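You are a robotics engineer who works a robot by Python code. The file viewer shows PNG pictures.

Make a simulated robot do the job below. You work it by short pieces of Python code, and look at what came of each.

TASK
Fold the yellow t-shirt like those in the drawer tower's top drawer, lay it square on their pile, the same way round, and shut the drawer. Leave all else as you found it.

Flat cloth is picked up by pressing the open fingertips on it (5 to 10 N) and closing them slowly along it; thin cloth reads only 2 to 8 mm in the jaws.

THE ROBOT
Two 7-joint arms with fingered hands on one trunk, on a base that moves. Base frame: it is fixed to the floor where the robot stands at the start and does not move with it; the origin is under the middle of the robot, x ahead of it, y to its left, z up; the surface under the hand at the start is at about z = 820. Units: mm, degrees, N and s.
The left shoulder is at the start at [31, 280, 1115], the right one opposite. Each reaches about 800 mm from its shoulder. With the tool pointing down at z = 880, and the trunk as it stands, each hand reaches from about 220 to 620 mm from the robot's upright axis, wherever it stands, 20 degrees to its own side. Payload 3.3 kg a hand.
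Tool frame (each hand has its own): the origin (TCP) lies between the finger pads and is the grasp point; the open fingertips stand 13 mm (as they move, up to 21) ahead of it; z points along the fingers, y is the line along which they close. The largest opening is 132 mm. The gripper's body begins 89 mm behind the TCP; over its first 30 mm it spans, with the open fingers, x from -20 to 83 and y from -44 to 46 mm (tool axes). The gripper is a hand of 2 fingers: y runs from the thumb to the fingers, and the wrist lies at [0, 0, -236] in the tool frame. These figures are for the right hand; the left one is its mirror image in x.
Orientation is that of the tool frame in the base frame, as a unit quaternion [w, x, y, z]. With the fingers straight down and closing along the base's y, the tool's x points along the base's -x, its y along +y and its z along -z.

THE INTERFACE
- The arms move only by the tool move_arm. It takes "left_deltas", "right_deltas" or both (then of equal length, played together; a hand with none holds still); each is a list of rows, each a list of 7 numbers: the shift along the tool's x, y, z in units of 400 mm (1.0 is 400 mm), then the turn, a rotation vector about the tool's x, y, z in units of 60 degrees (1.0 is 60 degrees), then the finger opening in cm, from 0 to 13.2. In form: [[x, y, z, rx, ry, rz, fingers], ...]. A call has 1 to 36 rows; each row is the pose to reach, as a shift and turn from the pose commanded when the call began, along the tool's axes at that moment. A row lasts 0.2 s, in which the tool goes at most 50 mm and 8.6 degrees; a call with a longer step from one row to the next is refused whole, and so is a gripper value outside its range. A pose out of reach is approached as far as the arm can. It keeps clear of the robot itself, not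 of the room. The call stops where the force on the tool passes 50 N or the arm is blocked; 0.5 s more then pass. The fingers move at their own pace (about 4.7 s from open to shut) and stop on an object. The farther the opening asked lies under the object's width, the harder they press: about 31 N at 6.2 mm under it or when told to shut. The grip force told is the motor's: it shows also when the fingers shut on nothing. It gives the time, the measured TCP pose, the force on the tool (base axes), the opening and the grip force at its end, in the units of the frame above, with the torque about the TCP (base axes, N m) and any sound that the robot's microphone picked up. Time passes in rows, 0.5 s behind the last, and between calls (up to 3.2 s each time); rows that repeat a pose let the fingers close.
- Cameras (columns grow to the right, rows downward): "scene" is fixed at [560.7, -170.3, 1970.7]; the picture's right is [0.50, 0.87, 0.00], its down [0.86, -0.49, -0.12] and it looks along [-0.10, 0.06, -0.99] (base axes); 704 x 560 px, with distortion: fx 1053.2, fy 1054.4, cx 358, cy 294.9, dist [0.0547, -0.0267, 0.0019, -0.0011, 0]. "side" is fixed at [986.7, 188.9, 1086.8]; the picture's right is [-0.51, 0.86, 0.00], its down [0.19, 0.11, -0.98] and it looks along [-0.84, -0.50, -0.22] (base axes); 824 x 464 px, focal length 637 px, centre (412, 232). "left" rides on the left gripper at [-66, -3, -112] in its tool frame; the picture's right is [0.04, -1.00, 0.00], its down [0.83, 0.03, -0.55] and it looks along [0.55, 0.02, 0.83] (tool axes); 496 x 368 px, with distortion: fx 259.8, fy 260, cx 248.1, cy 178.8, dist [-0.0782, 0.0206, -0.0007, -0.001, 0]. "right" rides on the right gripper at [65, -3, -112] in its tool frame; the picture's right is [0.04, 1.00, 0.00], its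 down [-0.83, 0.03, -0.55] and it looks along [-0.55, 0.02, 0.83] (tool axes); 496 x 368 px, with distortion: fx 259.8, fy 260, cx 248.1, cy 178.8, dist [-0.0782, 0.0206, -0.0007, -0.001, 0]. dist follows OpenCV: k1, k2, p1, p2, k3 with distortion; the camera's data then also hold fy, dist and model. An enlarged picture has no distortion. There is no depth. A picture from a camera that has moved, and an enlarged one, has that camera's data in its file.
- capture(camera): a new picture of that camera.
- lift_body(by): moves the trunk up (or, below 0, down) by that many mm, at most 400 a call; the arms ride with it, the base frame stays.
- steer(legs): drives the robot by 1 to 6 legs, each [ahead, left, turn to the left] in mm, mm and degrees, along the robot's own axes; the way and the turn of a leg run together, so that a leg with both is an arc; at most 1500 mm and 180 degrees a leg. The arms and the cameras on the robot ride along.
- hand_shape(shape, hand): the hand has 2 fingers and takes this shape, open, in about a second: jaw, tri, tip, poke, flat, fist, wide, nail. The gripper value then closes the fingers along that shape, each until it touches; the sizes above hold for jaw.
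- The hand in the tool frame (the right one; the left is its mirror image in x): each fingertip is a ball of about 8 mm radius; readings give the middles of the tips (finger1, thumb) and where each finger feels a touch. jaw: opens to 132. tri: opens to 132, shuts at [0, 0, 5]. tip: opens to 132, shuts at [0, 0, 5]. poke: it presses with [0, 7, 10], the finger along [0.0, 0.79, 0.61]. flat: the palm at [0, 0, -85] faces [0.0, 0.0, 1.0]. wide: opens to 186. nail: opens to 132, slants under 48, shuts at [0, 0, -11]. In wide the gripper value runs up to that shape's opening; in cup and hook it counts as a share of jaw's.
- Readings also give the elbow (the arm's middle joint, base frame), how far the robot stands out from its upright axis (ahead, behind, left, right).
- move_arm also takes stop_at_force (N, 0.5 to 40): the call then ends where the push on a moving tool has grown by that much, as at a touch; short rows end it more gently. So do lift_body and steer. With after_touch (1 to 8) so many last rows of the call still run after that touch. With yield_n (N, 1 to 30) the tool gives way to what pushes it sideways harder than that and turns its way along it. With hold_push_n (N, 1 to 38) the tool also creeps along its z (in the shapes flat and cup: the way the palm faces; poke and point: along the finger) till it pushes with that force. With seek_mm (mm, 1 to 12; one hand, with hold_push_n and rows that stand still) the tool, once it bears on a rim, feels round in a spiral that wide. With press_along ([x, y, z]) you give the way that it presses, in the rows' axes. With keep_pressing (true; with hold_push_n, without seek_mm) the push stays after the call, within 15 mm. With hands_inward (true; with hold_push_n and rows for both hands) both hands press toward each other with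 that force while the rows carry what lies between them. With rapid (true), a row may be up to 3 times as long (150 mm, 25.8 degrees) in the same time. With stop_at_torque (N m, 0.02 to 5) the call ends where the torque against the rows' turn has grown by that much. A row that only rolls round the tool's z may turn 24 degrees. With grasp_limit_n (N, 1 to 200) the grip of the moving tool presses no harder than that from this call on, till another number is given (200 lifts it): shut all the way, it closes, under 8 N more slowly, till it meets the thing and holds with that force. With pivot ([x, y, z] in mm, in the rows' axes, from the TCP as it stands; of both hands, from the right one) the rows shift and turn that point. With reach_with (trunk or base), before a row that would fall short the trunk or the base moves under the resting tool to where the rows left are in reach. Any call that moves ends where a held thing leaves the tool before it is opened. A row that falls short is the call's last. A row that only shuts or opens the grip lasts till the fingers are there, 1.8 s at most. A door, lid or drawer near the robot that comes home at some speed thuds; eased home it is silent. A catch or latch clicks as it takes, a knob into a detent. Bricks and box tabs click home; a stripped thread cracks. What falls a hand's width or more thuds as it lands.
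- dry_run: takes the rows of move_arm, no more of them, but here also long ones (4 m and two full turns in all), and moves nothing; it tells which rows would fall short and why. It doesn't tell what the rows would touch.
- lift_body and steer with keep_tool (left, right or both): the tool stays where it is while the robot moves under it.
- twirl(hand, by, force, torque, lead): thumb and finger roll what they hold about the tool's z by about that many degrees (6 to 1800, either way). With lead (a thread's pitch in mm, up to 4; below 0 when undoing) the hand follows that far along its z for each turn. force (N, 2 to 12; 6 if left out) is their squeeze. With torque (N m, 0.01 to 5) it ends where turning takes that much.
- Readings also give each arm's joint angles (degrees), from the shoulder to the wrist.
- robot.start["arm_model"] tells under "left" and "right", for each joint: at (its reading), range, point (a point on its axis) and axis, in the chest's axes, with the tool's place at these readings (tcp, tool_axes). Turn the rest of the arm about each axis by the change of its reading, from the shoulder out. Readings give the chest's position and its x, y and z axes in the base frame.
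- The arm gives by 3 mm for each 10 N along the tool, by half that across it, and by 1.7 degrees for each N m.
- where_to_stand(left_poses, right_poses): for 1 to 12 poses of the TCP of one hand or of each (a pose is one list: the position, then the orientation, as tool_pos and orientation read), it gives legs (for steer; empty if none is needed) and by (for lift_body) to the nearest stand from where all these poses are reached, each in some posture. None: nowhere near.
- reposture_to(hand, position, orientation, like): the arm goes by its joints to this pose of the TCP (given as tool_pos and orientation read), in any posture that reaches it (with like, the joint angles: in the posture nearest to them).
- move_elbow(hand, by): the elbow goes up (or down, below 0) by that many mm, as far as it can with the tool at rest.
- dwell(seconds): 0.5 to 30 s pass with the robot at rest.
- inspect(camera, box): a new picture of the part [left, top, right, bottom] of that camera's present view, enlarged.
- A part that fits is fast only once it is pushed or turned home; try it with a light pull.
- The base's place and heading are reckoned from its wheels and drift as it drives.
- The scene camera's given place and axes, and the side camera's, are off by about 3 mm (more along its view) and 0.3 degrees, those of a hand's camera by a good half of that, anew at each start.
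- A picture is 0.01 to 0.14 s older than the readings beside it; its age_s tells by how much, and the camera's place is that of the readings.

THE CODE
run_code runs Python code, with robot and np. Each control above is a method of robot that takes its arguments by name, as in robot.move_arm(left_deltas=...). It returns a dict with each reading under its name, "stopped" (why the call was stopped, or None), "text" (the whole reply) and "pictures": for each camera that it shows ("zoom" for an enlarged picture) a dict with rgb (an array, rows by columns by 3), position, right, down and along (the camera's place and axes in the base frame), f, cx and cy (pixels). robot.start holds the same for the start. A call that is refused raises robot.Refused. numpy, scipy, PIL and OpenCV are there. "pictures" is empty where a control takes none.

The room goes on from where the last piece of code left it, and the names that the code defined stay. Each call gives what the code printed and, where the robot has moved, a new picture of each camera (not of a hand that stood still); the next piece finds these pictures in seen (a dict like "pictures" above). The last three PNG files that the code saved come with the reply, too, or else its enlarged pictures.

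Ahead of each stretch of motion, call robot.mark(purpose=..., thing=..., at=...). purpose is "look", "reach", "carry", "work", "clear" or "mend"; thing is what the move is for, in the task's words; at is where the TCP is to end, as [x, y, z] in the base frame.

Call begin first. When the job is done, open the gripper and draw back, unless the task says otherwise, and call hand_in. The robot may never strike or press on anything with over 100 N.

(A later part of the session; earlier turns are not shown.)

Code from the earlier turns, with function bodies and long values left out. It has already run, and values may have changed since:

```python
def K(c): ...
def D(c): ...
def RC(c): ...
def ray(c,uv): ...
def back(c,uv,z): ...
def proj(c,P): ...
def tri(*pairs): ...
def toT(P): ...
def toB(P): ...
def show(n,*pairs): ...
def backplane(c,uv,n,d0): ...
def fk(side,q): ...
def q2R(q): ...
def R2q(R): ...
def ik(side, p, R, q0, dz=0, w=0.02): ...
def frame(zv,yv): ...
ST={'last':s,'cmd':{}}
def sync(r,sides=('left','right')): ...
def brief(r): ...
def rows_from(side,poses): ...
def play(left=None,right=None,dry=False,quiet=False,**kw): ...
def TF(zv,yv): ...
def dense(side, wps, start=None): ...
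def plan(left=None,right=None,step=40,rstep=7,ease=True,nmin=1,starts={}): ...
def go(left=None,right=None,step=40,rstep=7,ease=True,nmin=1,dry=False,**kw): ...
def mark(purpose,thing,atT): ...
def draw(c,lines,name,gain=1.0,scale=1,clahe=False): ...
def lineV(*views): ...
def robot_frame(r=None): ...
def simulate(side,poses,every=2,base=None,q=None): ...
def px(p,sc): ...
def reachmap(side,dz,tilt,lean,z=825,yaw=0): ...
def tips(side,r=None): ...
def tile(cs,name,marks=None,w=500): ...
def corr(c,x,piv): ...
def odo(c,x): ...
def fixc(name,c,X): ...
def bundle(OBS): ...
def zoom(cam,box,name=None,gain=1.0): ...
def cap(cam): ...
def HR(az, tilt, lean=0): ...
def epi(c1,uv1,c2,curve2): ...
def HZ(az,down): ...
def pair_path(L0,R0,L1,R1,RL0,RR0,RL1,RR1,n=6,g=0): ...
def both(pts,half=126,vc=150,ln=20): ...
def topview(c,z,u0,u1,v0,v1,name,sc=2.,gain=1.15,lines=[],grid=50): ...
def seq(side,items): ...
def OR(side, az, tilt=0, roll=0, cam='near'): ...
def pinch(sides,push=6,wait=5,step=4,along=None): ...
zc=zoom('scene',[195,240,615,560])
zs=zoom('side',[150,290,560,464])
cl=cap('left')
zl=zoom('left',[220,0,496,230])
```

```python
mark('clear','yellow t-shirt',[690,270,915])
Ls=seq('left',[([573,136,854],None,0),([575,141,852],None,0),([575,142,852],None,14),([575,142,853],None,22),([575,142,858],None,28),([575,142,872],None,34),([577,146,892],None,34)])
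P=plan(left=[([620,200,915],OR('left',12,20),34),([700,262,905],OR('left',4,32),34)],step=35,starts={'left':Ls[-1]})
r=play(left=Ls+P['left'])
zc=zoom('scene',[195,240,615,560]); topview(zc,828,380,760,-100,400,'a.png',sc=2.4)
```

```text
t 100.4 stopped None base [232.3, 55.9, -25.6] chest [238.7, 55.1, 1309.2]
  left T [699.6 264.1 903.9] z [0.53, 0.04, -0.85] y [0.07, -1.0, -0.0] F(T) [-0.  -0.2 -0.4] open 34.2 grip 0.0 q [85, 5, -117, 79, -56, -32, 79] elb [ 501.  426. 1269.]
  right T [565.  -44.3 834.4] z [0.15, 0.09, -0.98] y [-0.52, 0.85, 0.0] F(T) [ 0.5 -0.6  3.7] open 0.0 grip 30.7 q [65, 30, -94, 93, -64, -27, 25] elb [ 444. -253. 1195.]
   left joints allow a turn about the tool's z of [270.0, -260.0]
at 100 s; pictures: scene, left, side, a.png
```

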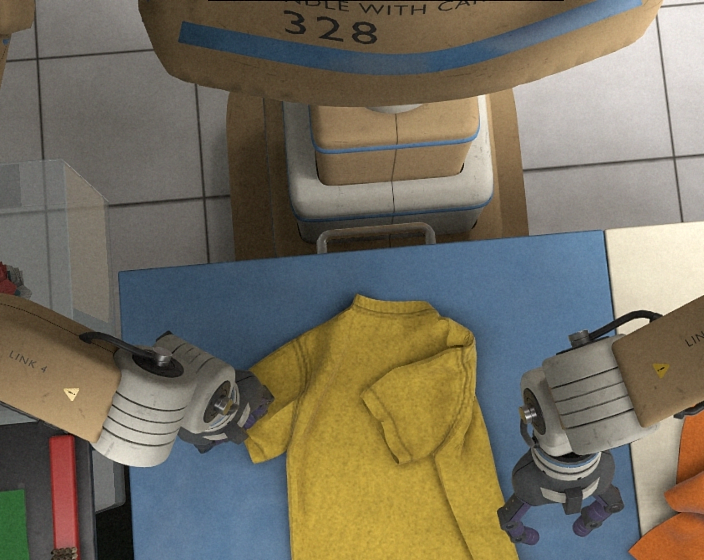

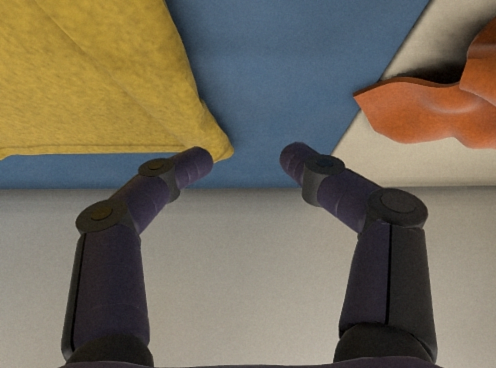

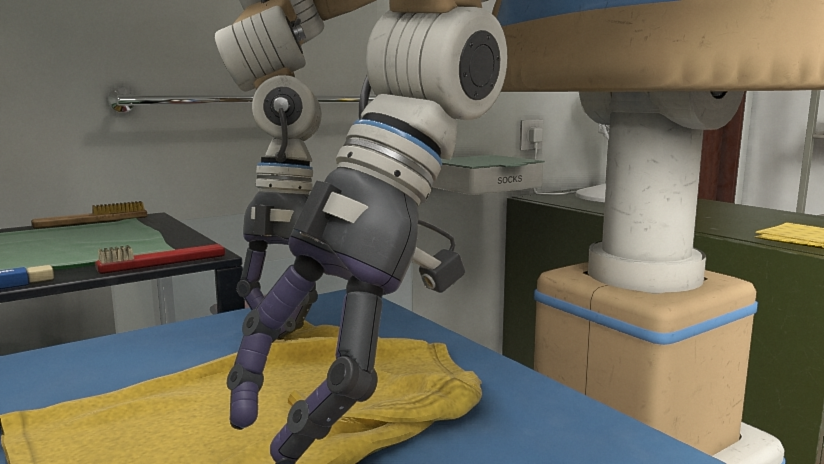

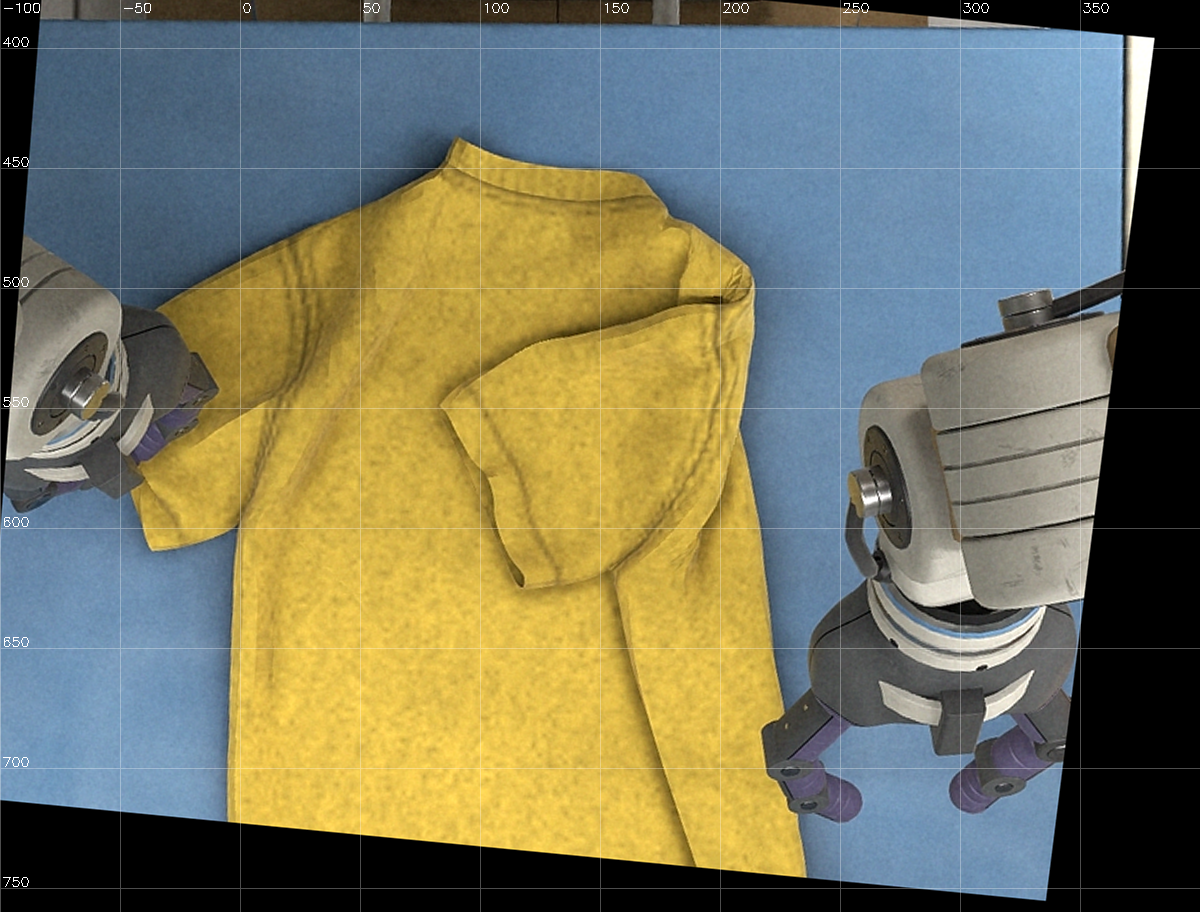

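```python
zl=zoom('left',[70,20,270,190]); draw(zl,[],'b.png',gain=1.5,scale=2)
cl=cap('left'); topview(cl,830,640,860,100,300,'a.png',sc=4,gain=1.5)
zs=zoom('side',[0,370,330,464]); draw(zs,[],'c.png',gain=1.2,scale=1.3)
```

```text
at 100 s; pictures: b.png, a.png, c.png
```

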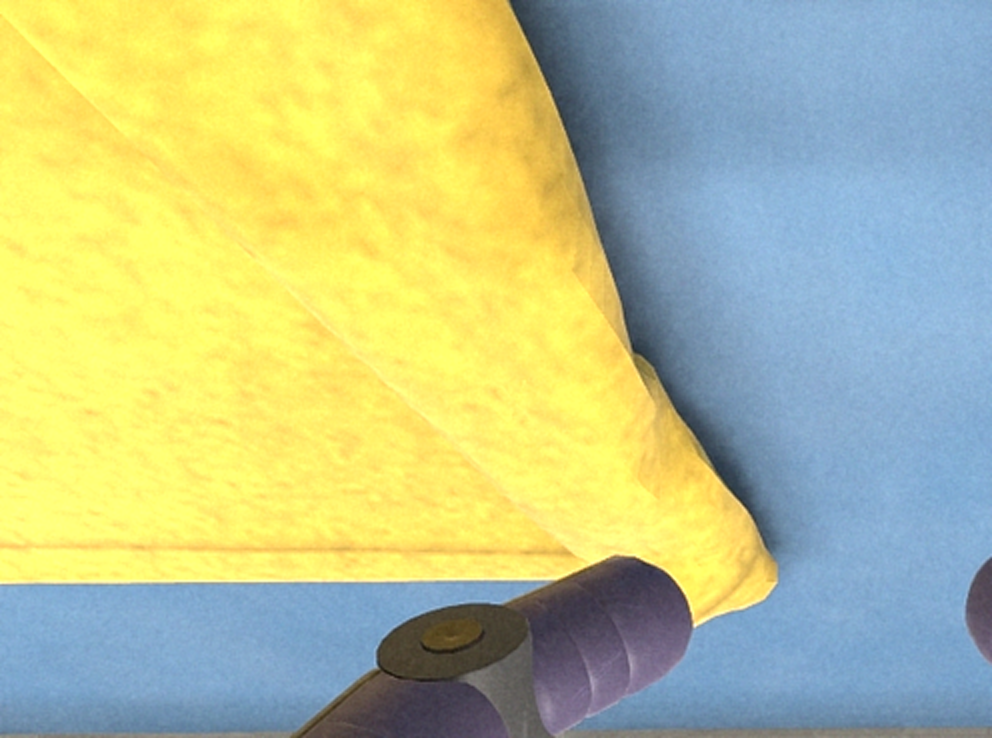

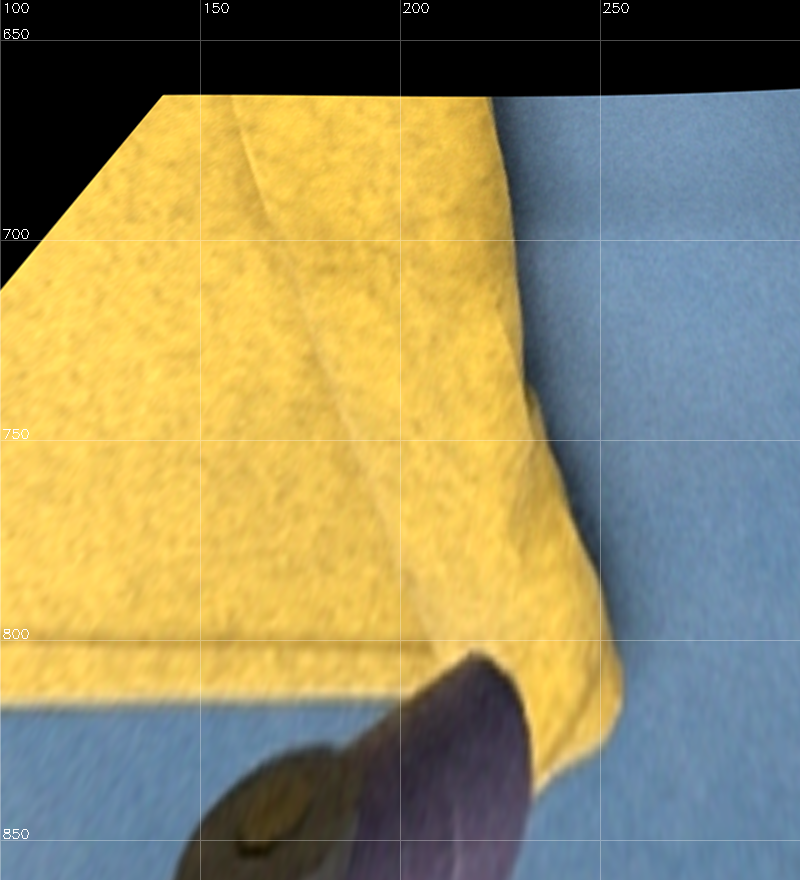

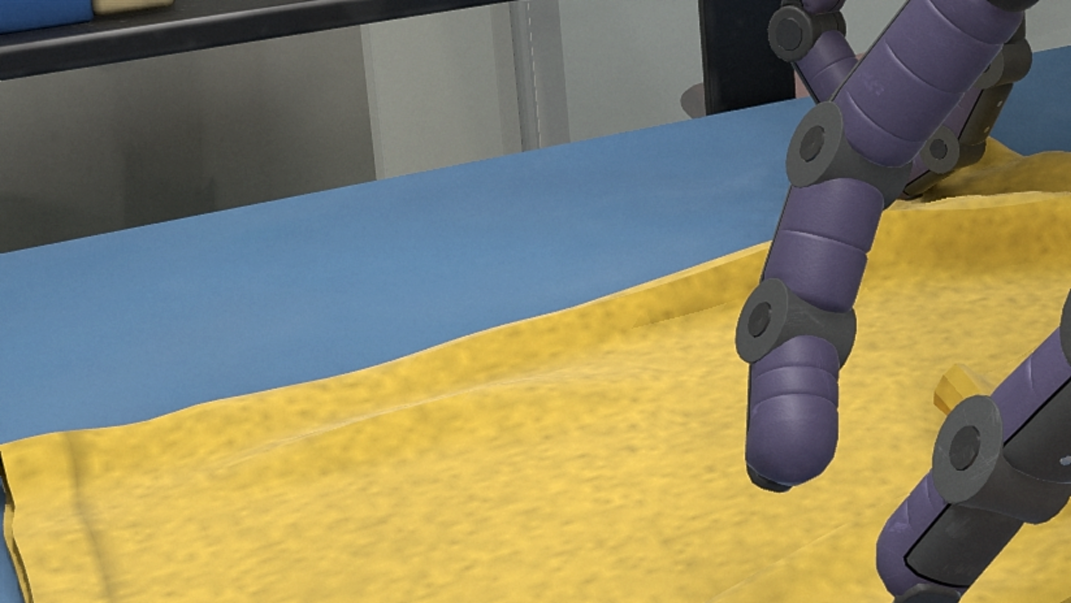

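```python
cr=cap('right'); print(proj(cr,toB([[820,230,845],[750,190,830]])))
zr=zoom('right',[400,270,496,345]); draw(zr,[[[u,v,822] for u,v in ((820,150),(820,250))]],'a.png',gain=1.2,scale=2)
draw(cr,[[[820,230,845]],[[750,190,830]]],'b.png',scale=2)
```

```text
[[306.5 355.6]
 [319.1 328.5]]
at 100 s; pictures: a.png, b.png
```

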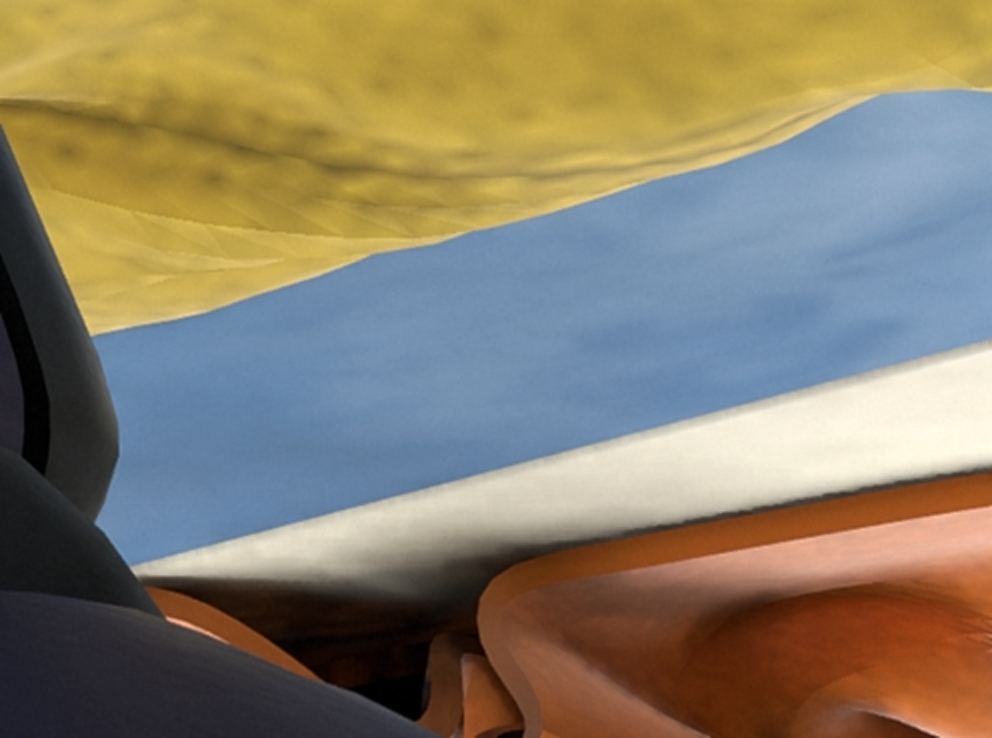

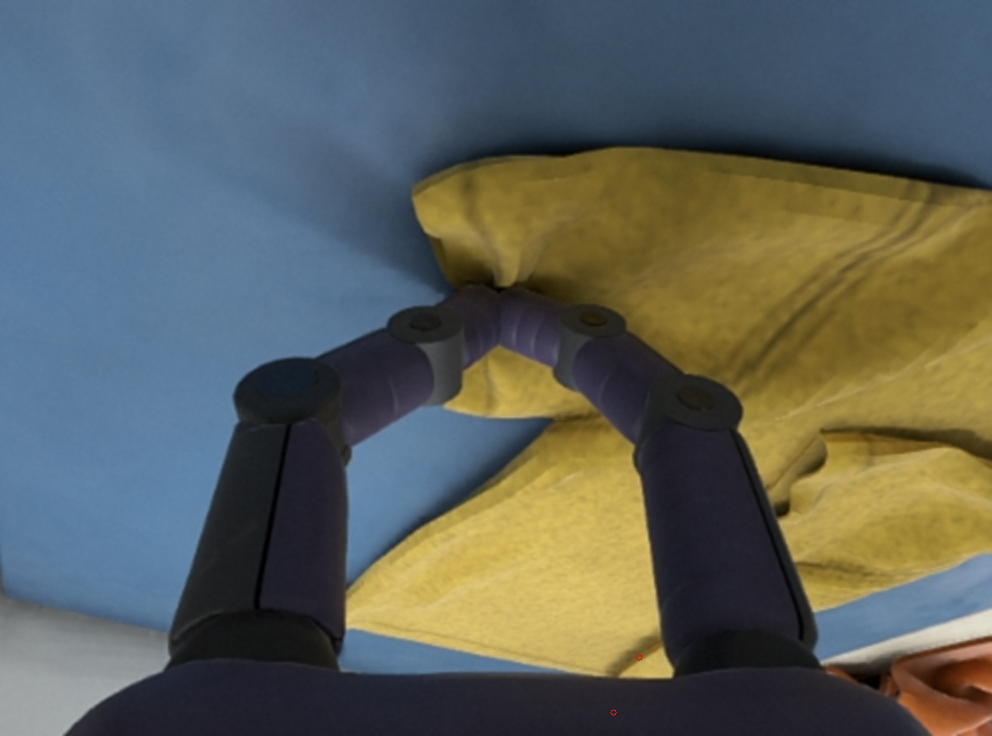

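```python
for tl,az in ((38,-5),(45,-8)):
    Rr=OR('left',az,tl)
    P=plan(left=[([775,227,875],Rr,44),([791,227,842],None,44),([791,205,852],None,44),([791,180,842],None,44)],step=22)
    simulate('left',P['left'],3); play(**P,dry=True)
```

```text
0 [714. 254. 904.] [  87.    4. -117.   78.  -55.  -33.   77.] 0.0 elb [ 515.  420. 1266.]
3 [771. 227. 878.] [  82.   -2. -124.   58.  -37.  -26.   60.] 0.0 elb [ 508.  388. 1240.]
6 [791. 203. 852.] [  74.  -13. -127.   34.  -33.  -16.   53.] 0.0 elb [ 484.  339. 1203.]
8 [791. 180. 842.] [ 63. -19. -92.  11. -25. -25.  11.] 0.2 elb [ 454.  302. 1175.]
left hand would fall short: row 8, 9 (row 8: the arm would meet the robot's body; short by 4.0 mm and 0.0 degrees; the last pose is in reach with the trunk moved by -100.0 mm; with reach_with the robot looks for a place from which the rows are in reach)
left fingertips at the last pose, as now bent (base frame): [[784.0, -191.0, 837.0], [809.0, -148.0, 837.0]]
0 [714. 254. 904.] [  87.    4. -117.   79.  -54.  -34.   77.] 0.0 elb [ 515.  422. 1265.]
3 [771. 227. 878.] [  83.   -0. -129.   65.  -29.  -34.   59.] 0.0 elb [ 509.  401. 1239.]
6 [791. 203. 852.] [  75.   -8. -132.   46.  -24.  -26.   54.] 0.0 elb [ 491.  363. 1204.]
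8 [791. 180. 842.] [  70.  -14. -132.   33.  -24.  -22.   52.] 0.0 elb [ 473.  332. 1184.]
every row is in reach
left fingertips at the last pose, as now bent (base frame): [[783.0, -191.0, 837.0], [810.0, -149.0, 837.0]]
at 100 s; pictures: scene, side
```

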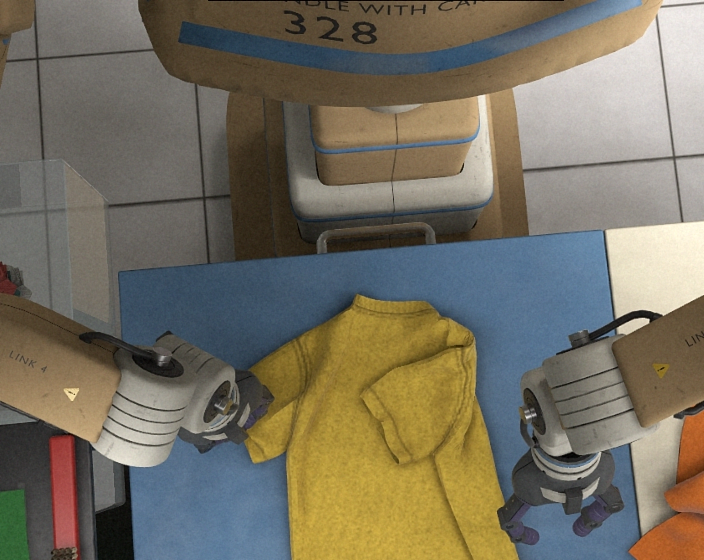

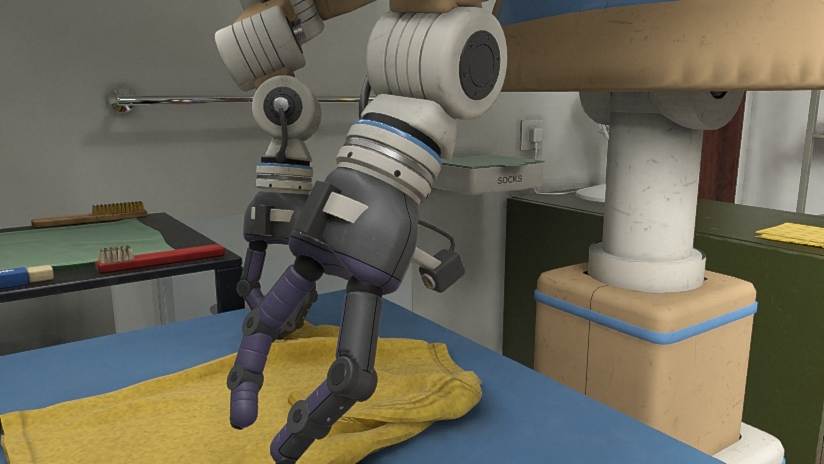

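```python
Rr=OR('left',-6,44)
mark('reach','yellow t-shirt',[790,226,843])
r=go(left=[([775,228,880],Rr,44),([787,226,858],None,44)],step=25)
zl=zoom('left',[150,60,350,220]); draw(zl,[],'b.png',gain=1.2,scale=2)
```

```text
t 102.1 stopped None base [232.3, 56.0, -25.6] chest [238.7, 54.9, 1308.5]
  left T [787.  227.2 856.7] z [0.69, -0.07, -0.72] y [-0.1, -1.0, -0.0] F(T) [-0.3 -0.1 -0.1] open 43.8 grip 0.0 q [73, -4, -124, 48, -26, -28, 49] elb [ 482.  385. 1206.]
  right T [565.1 -44.3 834.5] z [0.15, 0.09, -0.98] y [-0.52, 0.85, 0.0] F(T) [ 0.3 -0.4  3.7] open 0.0 grip 30.9 q [65, 30, -94, 93, -64, -27, 25] elb [ 444. -253. 1195.]
   left joints allow a turn about the tool's z of [240.0, -230.0]
at 102 s; pictures: scene, left, side, b.png
```

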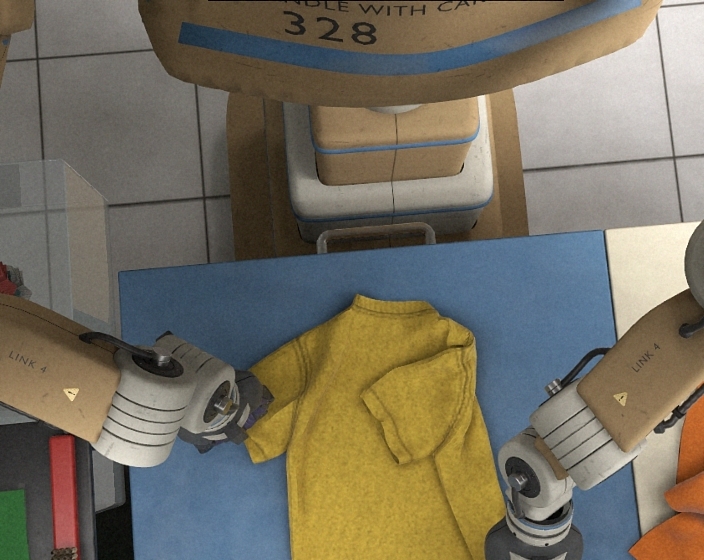

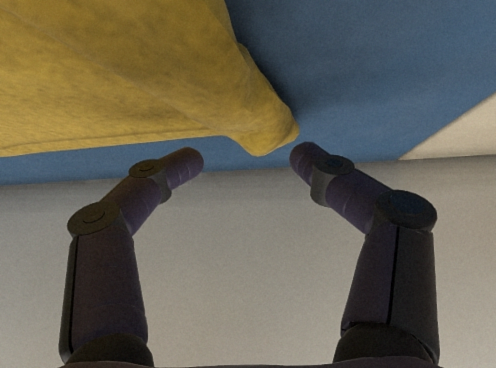

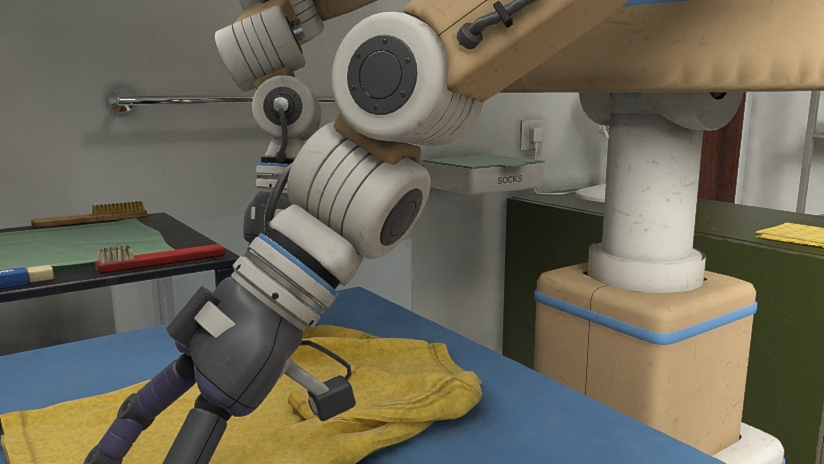

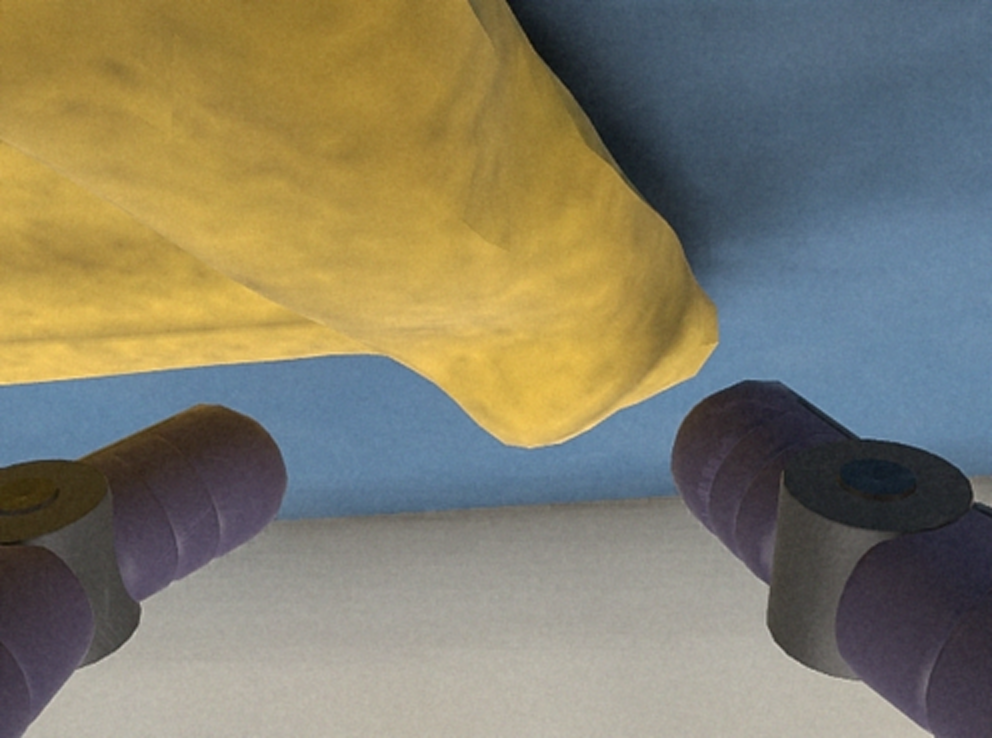

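```python
r=go(left=[([793,227,838.5],None,44)],step=10,quiet=True)
mark('work','yellow t-shirt',[793,180,842])
p,R,g=ST['cmd']['left']
r=play(left=[(p,R,x) for x in (38,32,26,20,14,0,0)])
zl=zoom('left',[150,60,350,220]); draw(zl,[],'b.png',gain=1.3,scale=2)
```

```text
t 105.7 stopped None base [232.3, 56.0, -25.6] chest [238.6, 54.8, 1308.5]
  left T [792.9 227.8 837.6] z [0.69, -0.07, -0.72] y [-0.1, -1.0, -0.0] F(T) [-0.   0.1 -0.3] open 12.5 grip 31.4 q [68, -7, -125, 38, -23, -24, 46] elb [ 470.  370. 1186.]
  right T [565.1 -44.3 834.4] z [0.15, 0.09, -0.98] y [-0.52, 0.85, 0.0] F(T) [ 0.2 -0.7  3.8] open 0.0 grip 30.4 q [65, 30, -94, 93, -64, -27, 25] elb [ 444. -253. 1195.]
   left_mean force [-0.1, 0.11, -0.32]
   right_mean force [0.01, -0.63, 3.72]
   left joints allow a turn about the tool's z of [240.0, -200.0]
at 106 s; pictures: scene, left, side, b.png
```

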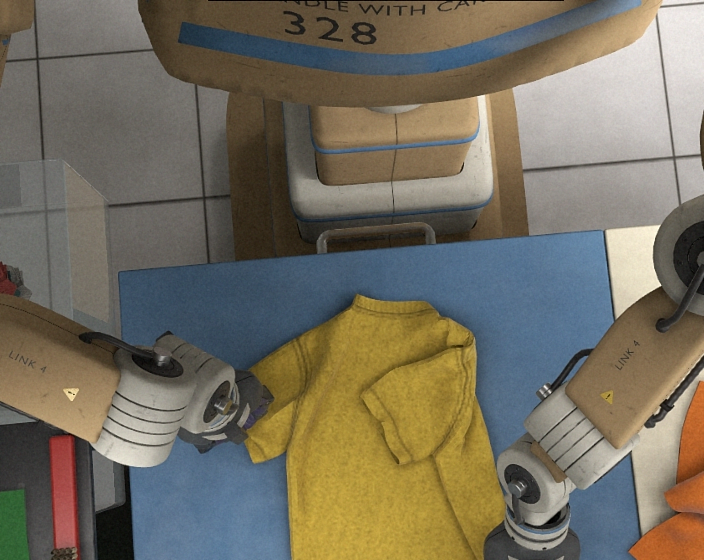

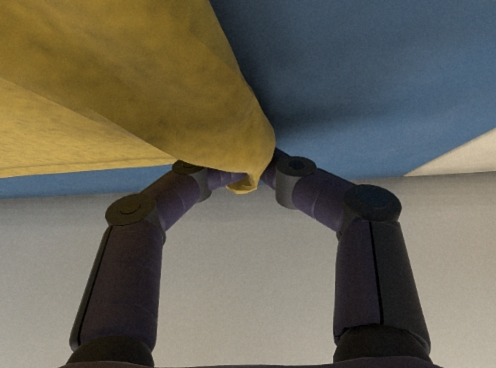

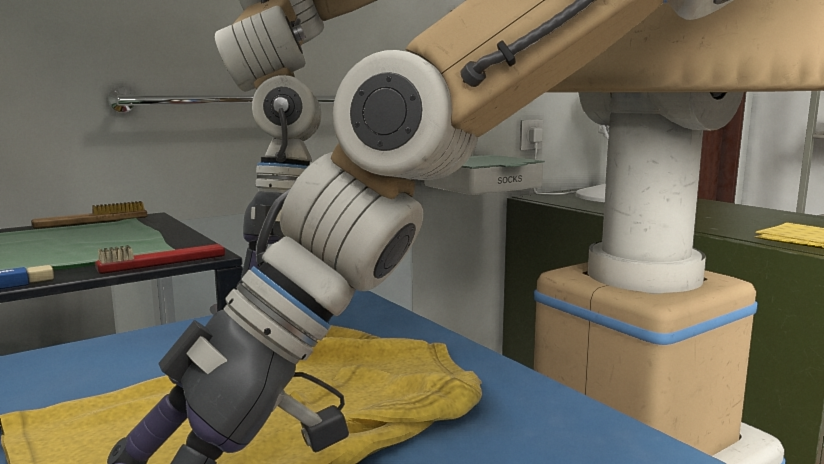

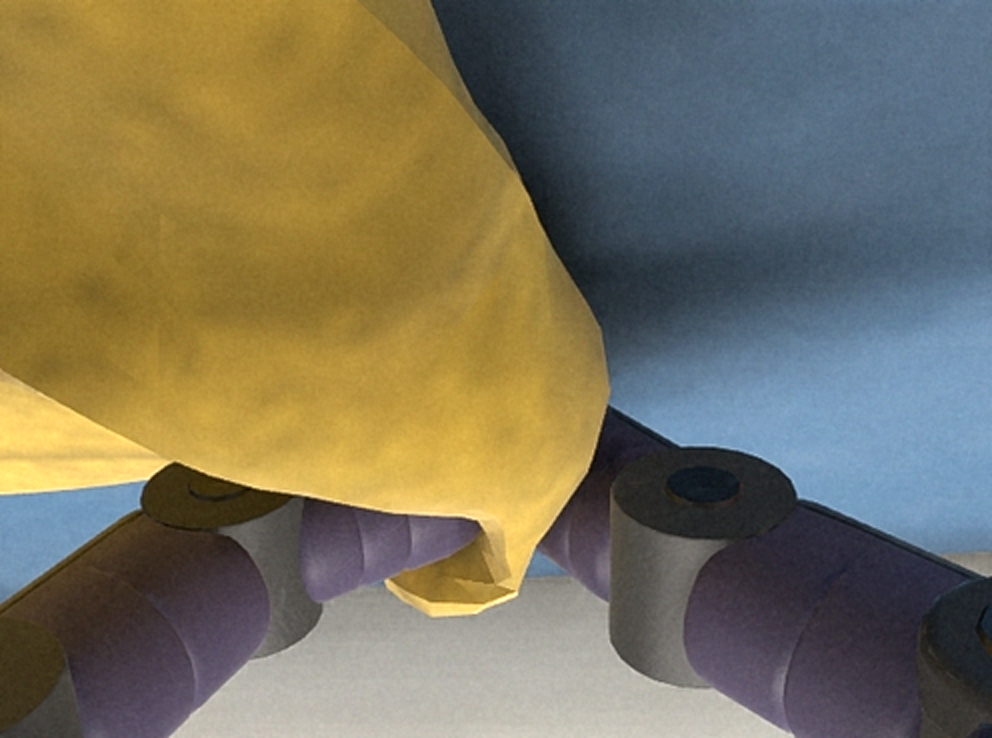

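```python
r=go(left=[([792,208,850],None,0),([792,180,843],OR('left',-8,45),0)],step=9)
cl=cap('left'); topview(cl,828,660,860,100,300,'a.png',sc=4,gain=1.5)
zc=zoom('scene',[195,240,615,560]); topview(zc,828,380,760,-100,400,'b.png',sc=2.4)
```

```text
t 111.9 stopped None base [232.3, 56.0, -25.6] chest [238.5, 54.9, 1308.3]
  left T [792.6 181.2 841.5] z [0.7, -0.1, -0.7] y [-0.14, -0.99, -0.0] F(T) [ 0.2 -0.  -0.9] open 12.2 grip 31.0 q [53, -10, -80, 29, -8, -34, -10] elb [ 438.  352. 1142.]
  right T [565.1 -44.3 834.4] z [0.15, 0.09, -0.98] y [-0.52, 0.85, 0.0] F(T) [ 0.2 -0.8  3.8] open 0.0 grip 30.8 q [65, 30, -94, 93, -64, -27, 25] elb [ 444. -253. 1195.]
   left joints allow a turn about the tool's z of [60.0, -40.0]
at 112 s; pictures: scene, left, side, a.png, b.png
```

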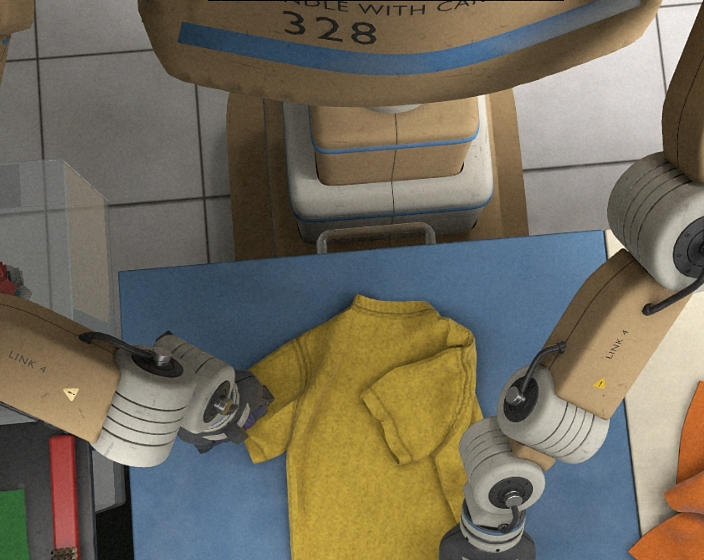

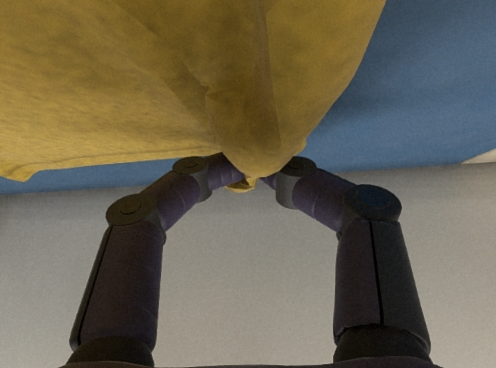

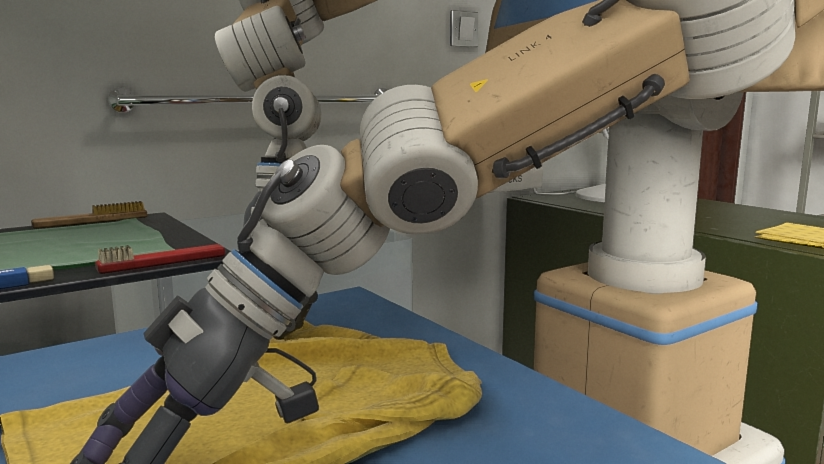

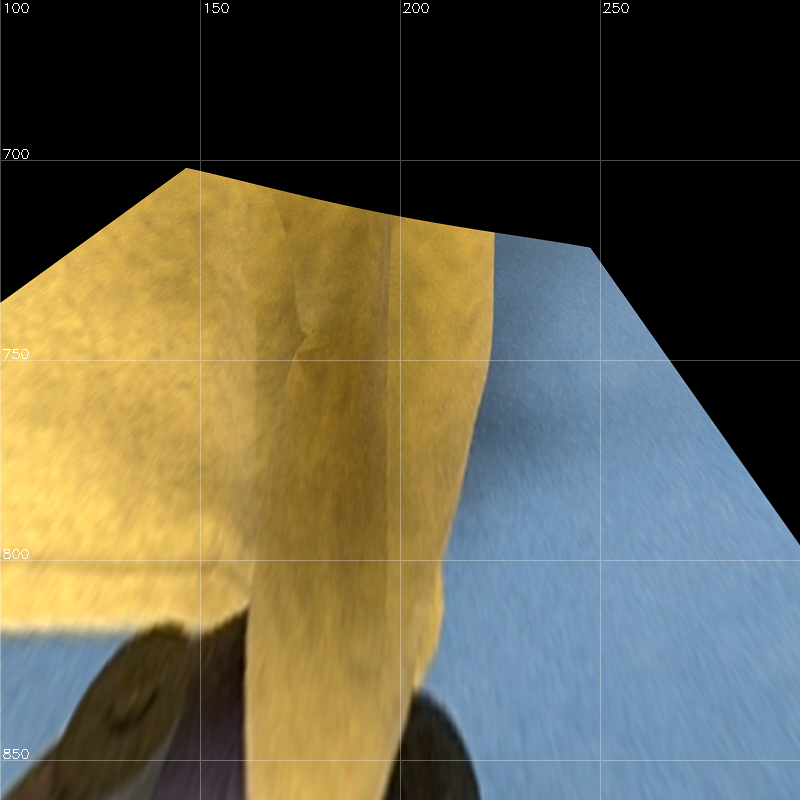

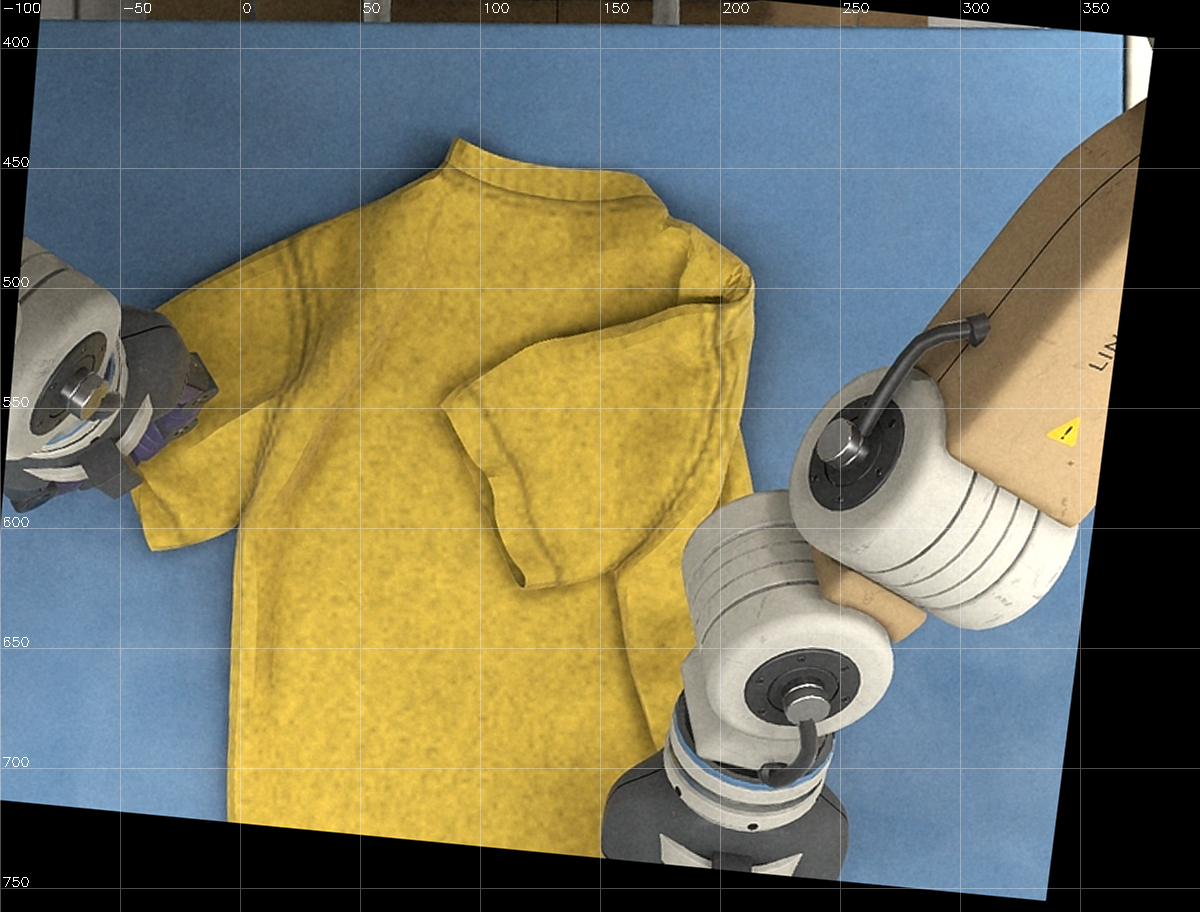

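```python
mark('clear','yellow t-shirt',[760,260,915])
Ls=seq('left',[([792,180,843],None,18),([791,179,844],None,24),([791,178,846],None,30),([790,176,850],None,36),([789,174,860],None,42),([786,174,876],None,44)])
P=plan(left=[([775,200,905],None,44),([745,262,915],OR('left',-10,36),44)],step=30,starts={'left':Ls[-1]})
r=play(left=Ls+P['left'])
cl=cap('left'); topview(cl,828,660,860,100,300,'a.png',sc=4,gain=1.4)
zc=zoom('scene',[195,240,615,560]); topview(zc,828,380,760,-100,400,'b.png',sc=2.4)
zl=zoom('left',[70,0,290,170]); draw(zl,[],'c.png',gain=1.2,scale=2)
```

```text
t 116.4 stopped None base [232.3, 56.0, -25.6] chest [238.7, 55.4, 1308.3]
  left T [744.3 262.5 913.8] z [0.58, -0.09, -0.81] y [-0.17, -0.99, -0.01] F(T) [-0.  -0.1 -0.2] open 42.9 grip 0.1 q [48, 14, -54, 76, -45, -59, -2] elb [ 438.  478. 1129.]
  right T [565.  -44.2 834.4] z [0.15, 0.09, -0.98] y [-0.52, 0.85, 0.0] F(T) [ 0.3 -1.1  3.8] open 0.0 grip 31.1 q [65, 30, -94, 93, -64, -27, 25] elb [ 444. -253. 1195.]
   left joints allow a turn about the tool's z of [240.0, -170.0]
at 116 s; pictures: scene, left, side, a.png, b.png, c.png
```

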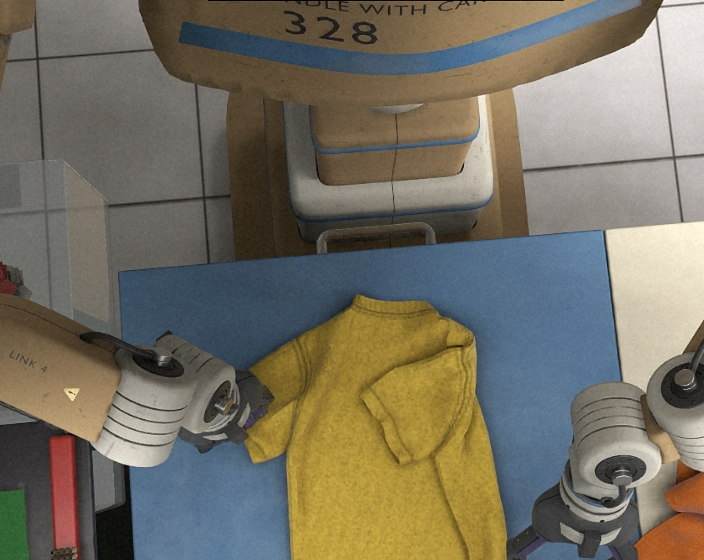

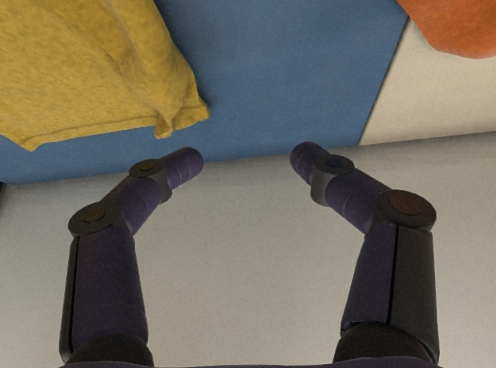

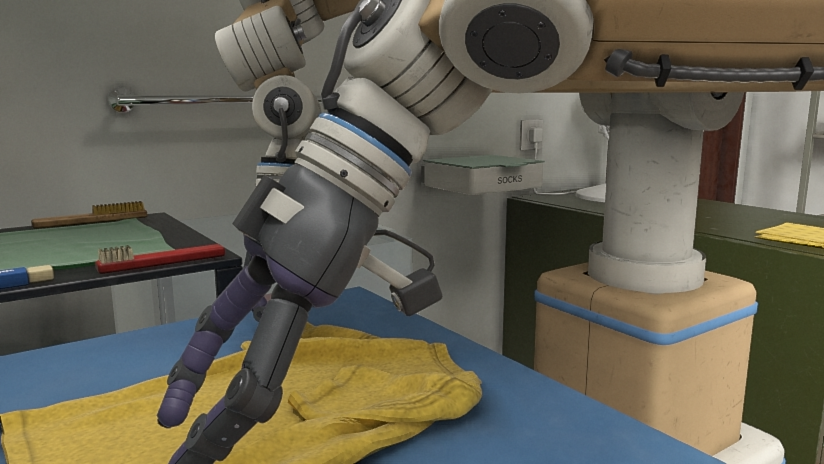

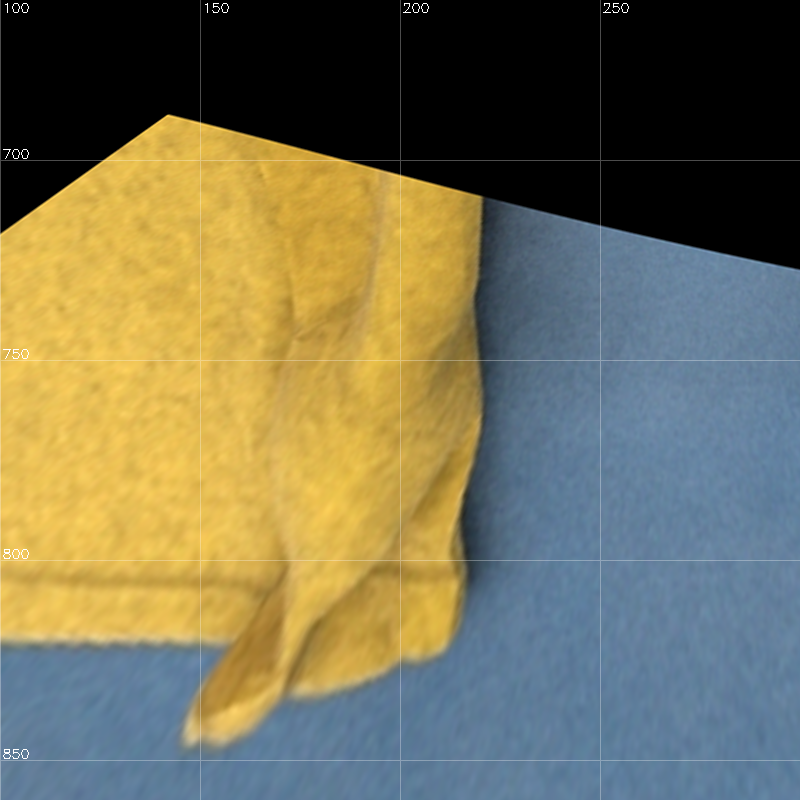

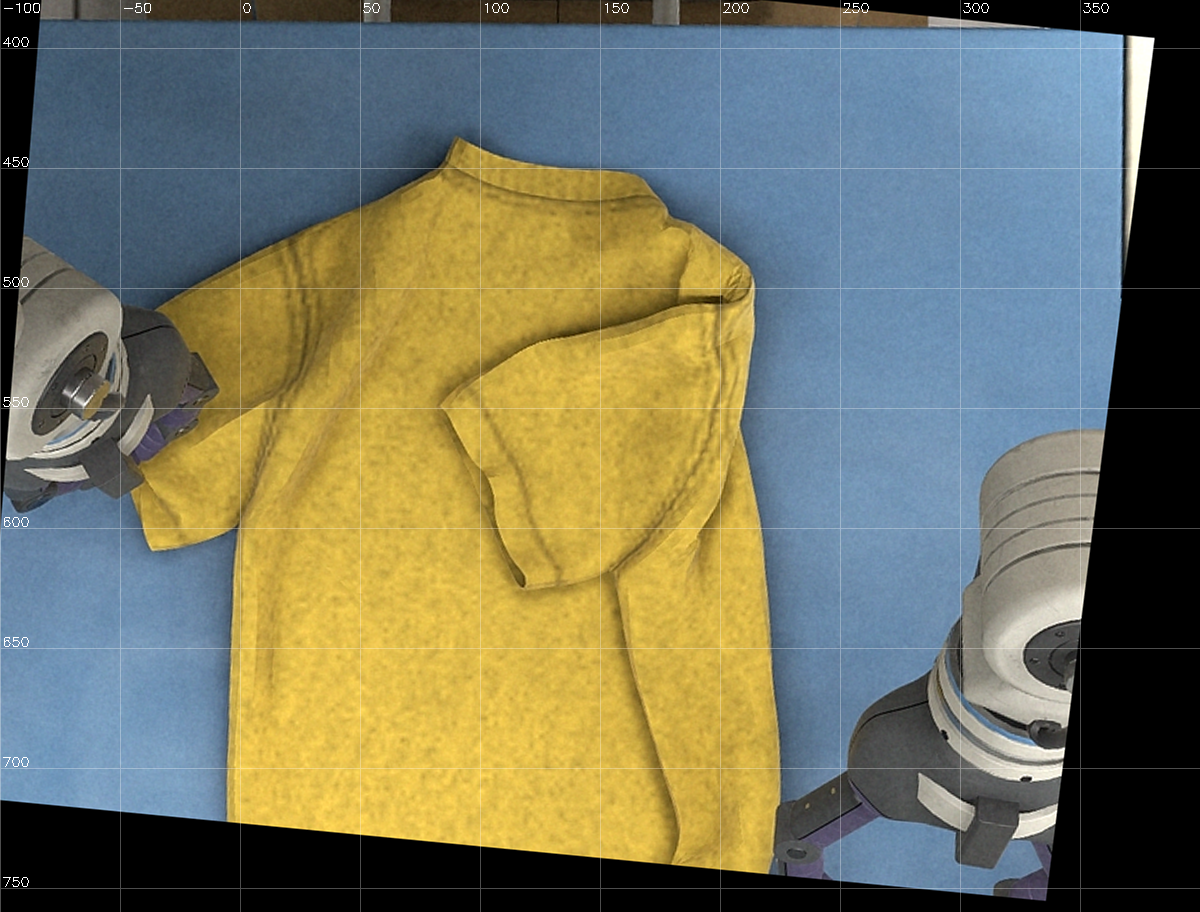

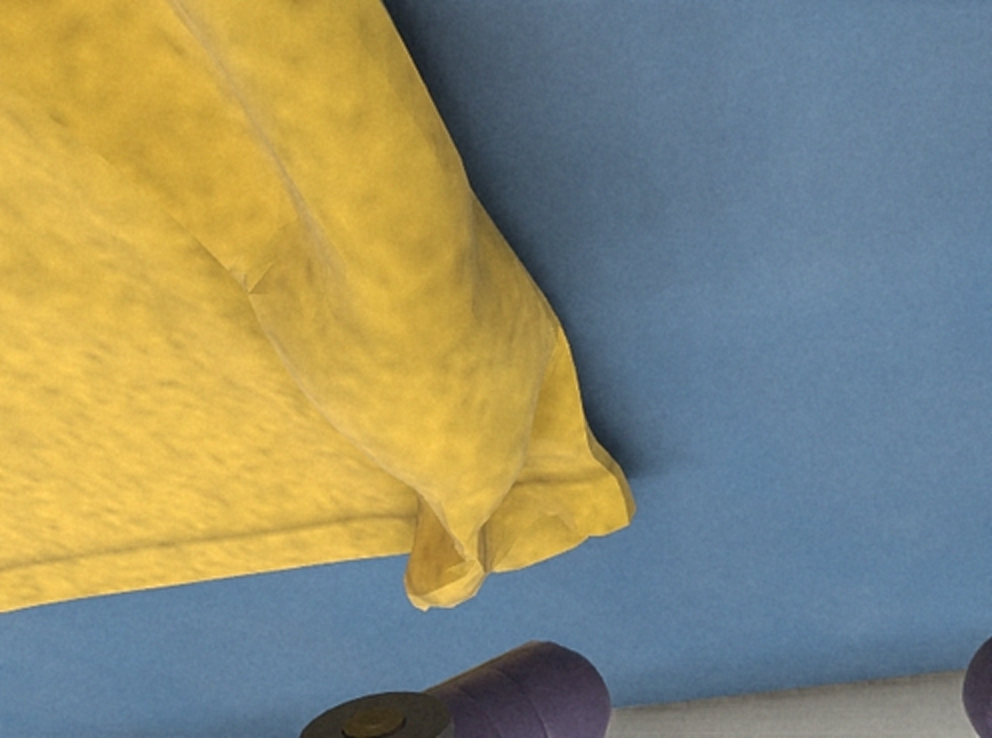

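```python
mark('work','yellow t-shirt',[578,128,860])
r=go(right=[([566,-33,866],OR('right',25,10),0),([568,5,900],OR('right',14,10),0)],step=16)
```

```text
t 118.2 stopped None base [232.3, 55.9, -25.6] chest [239.2, 55.6, 1308.9]
  left T [744.3 262.7 913.6] z [0.58, -0.1, -0.81] y [-0.17, -0.99, -0.0] F(T) [-0.  -0.1 -0.5] open 42.9 grip 0.0 q [48, 14, -54, 76, -45, -59, -2] elb [ 438.  478. 1130.]
  right T [567.5   5.4 898.2] z [0.17, 0.04, -0.98] y [-0.23, 0.97, -0.0] F(T) [ 0.2 -0.2 -0.1] open 4.3 grip 0.0 q [80, 18, -101, 99, -73, -22, 65] elb [ 484. -197. 1252.]
   right joints allow a turn about the tool's z of [110.0, -250.0]
at 118 s; pictures: scene, right, side
```

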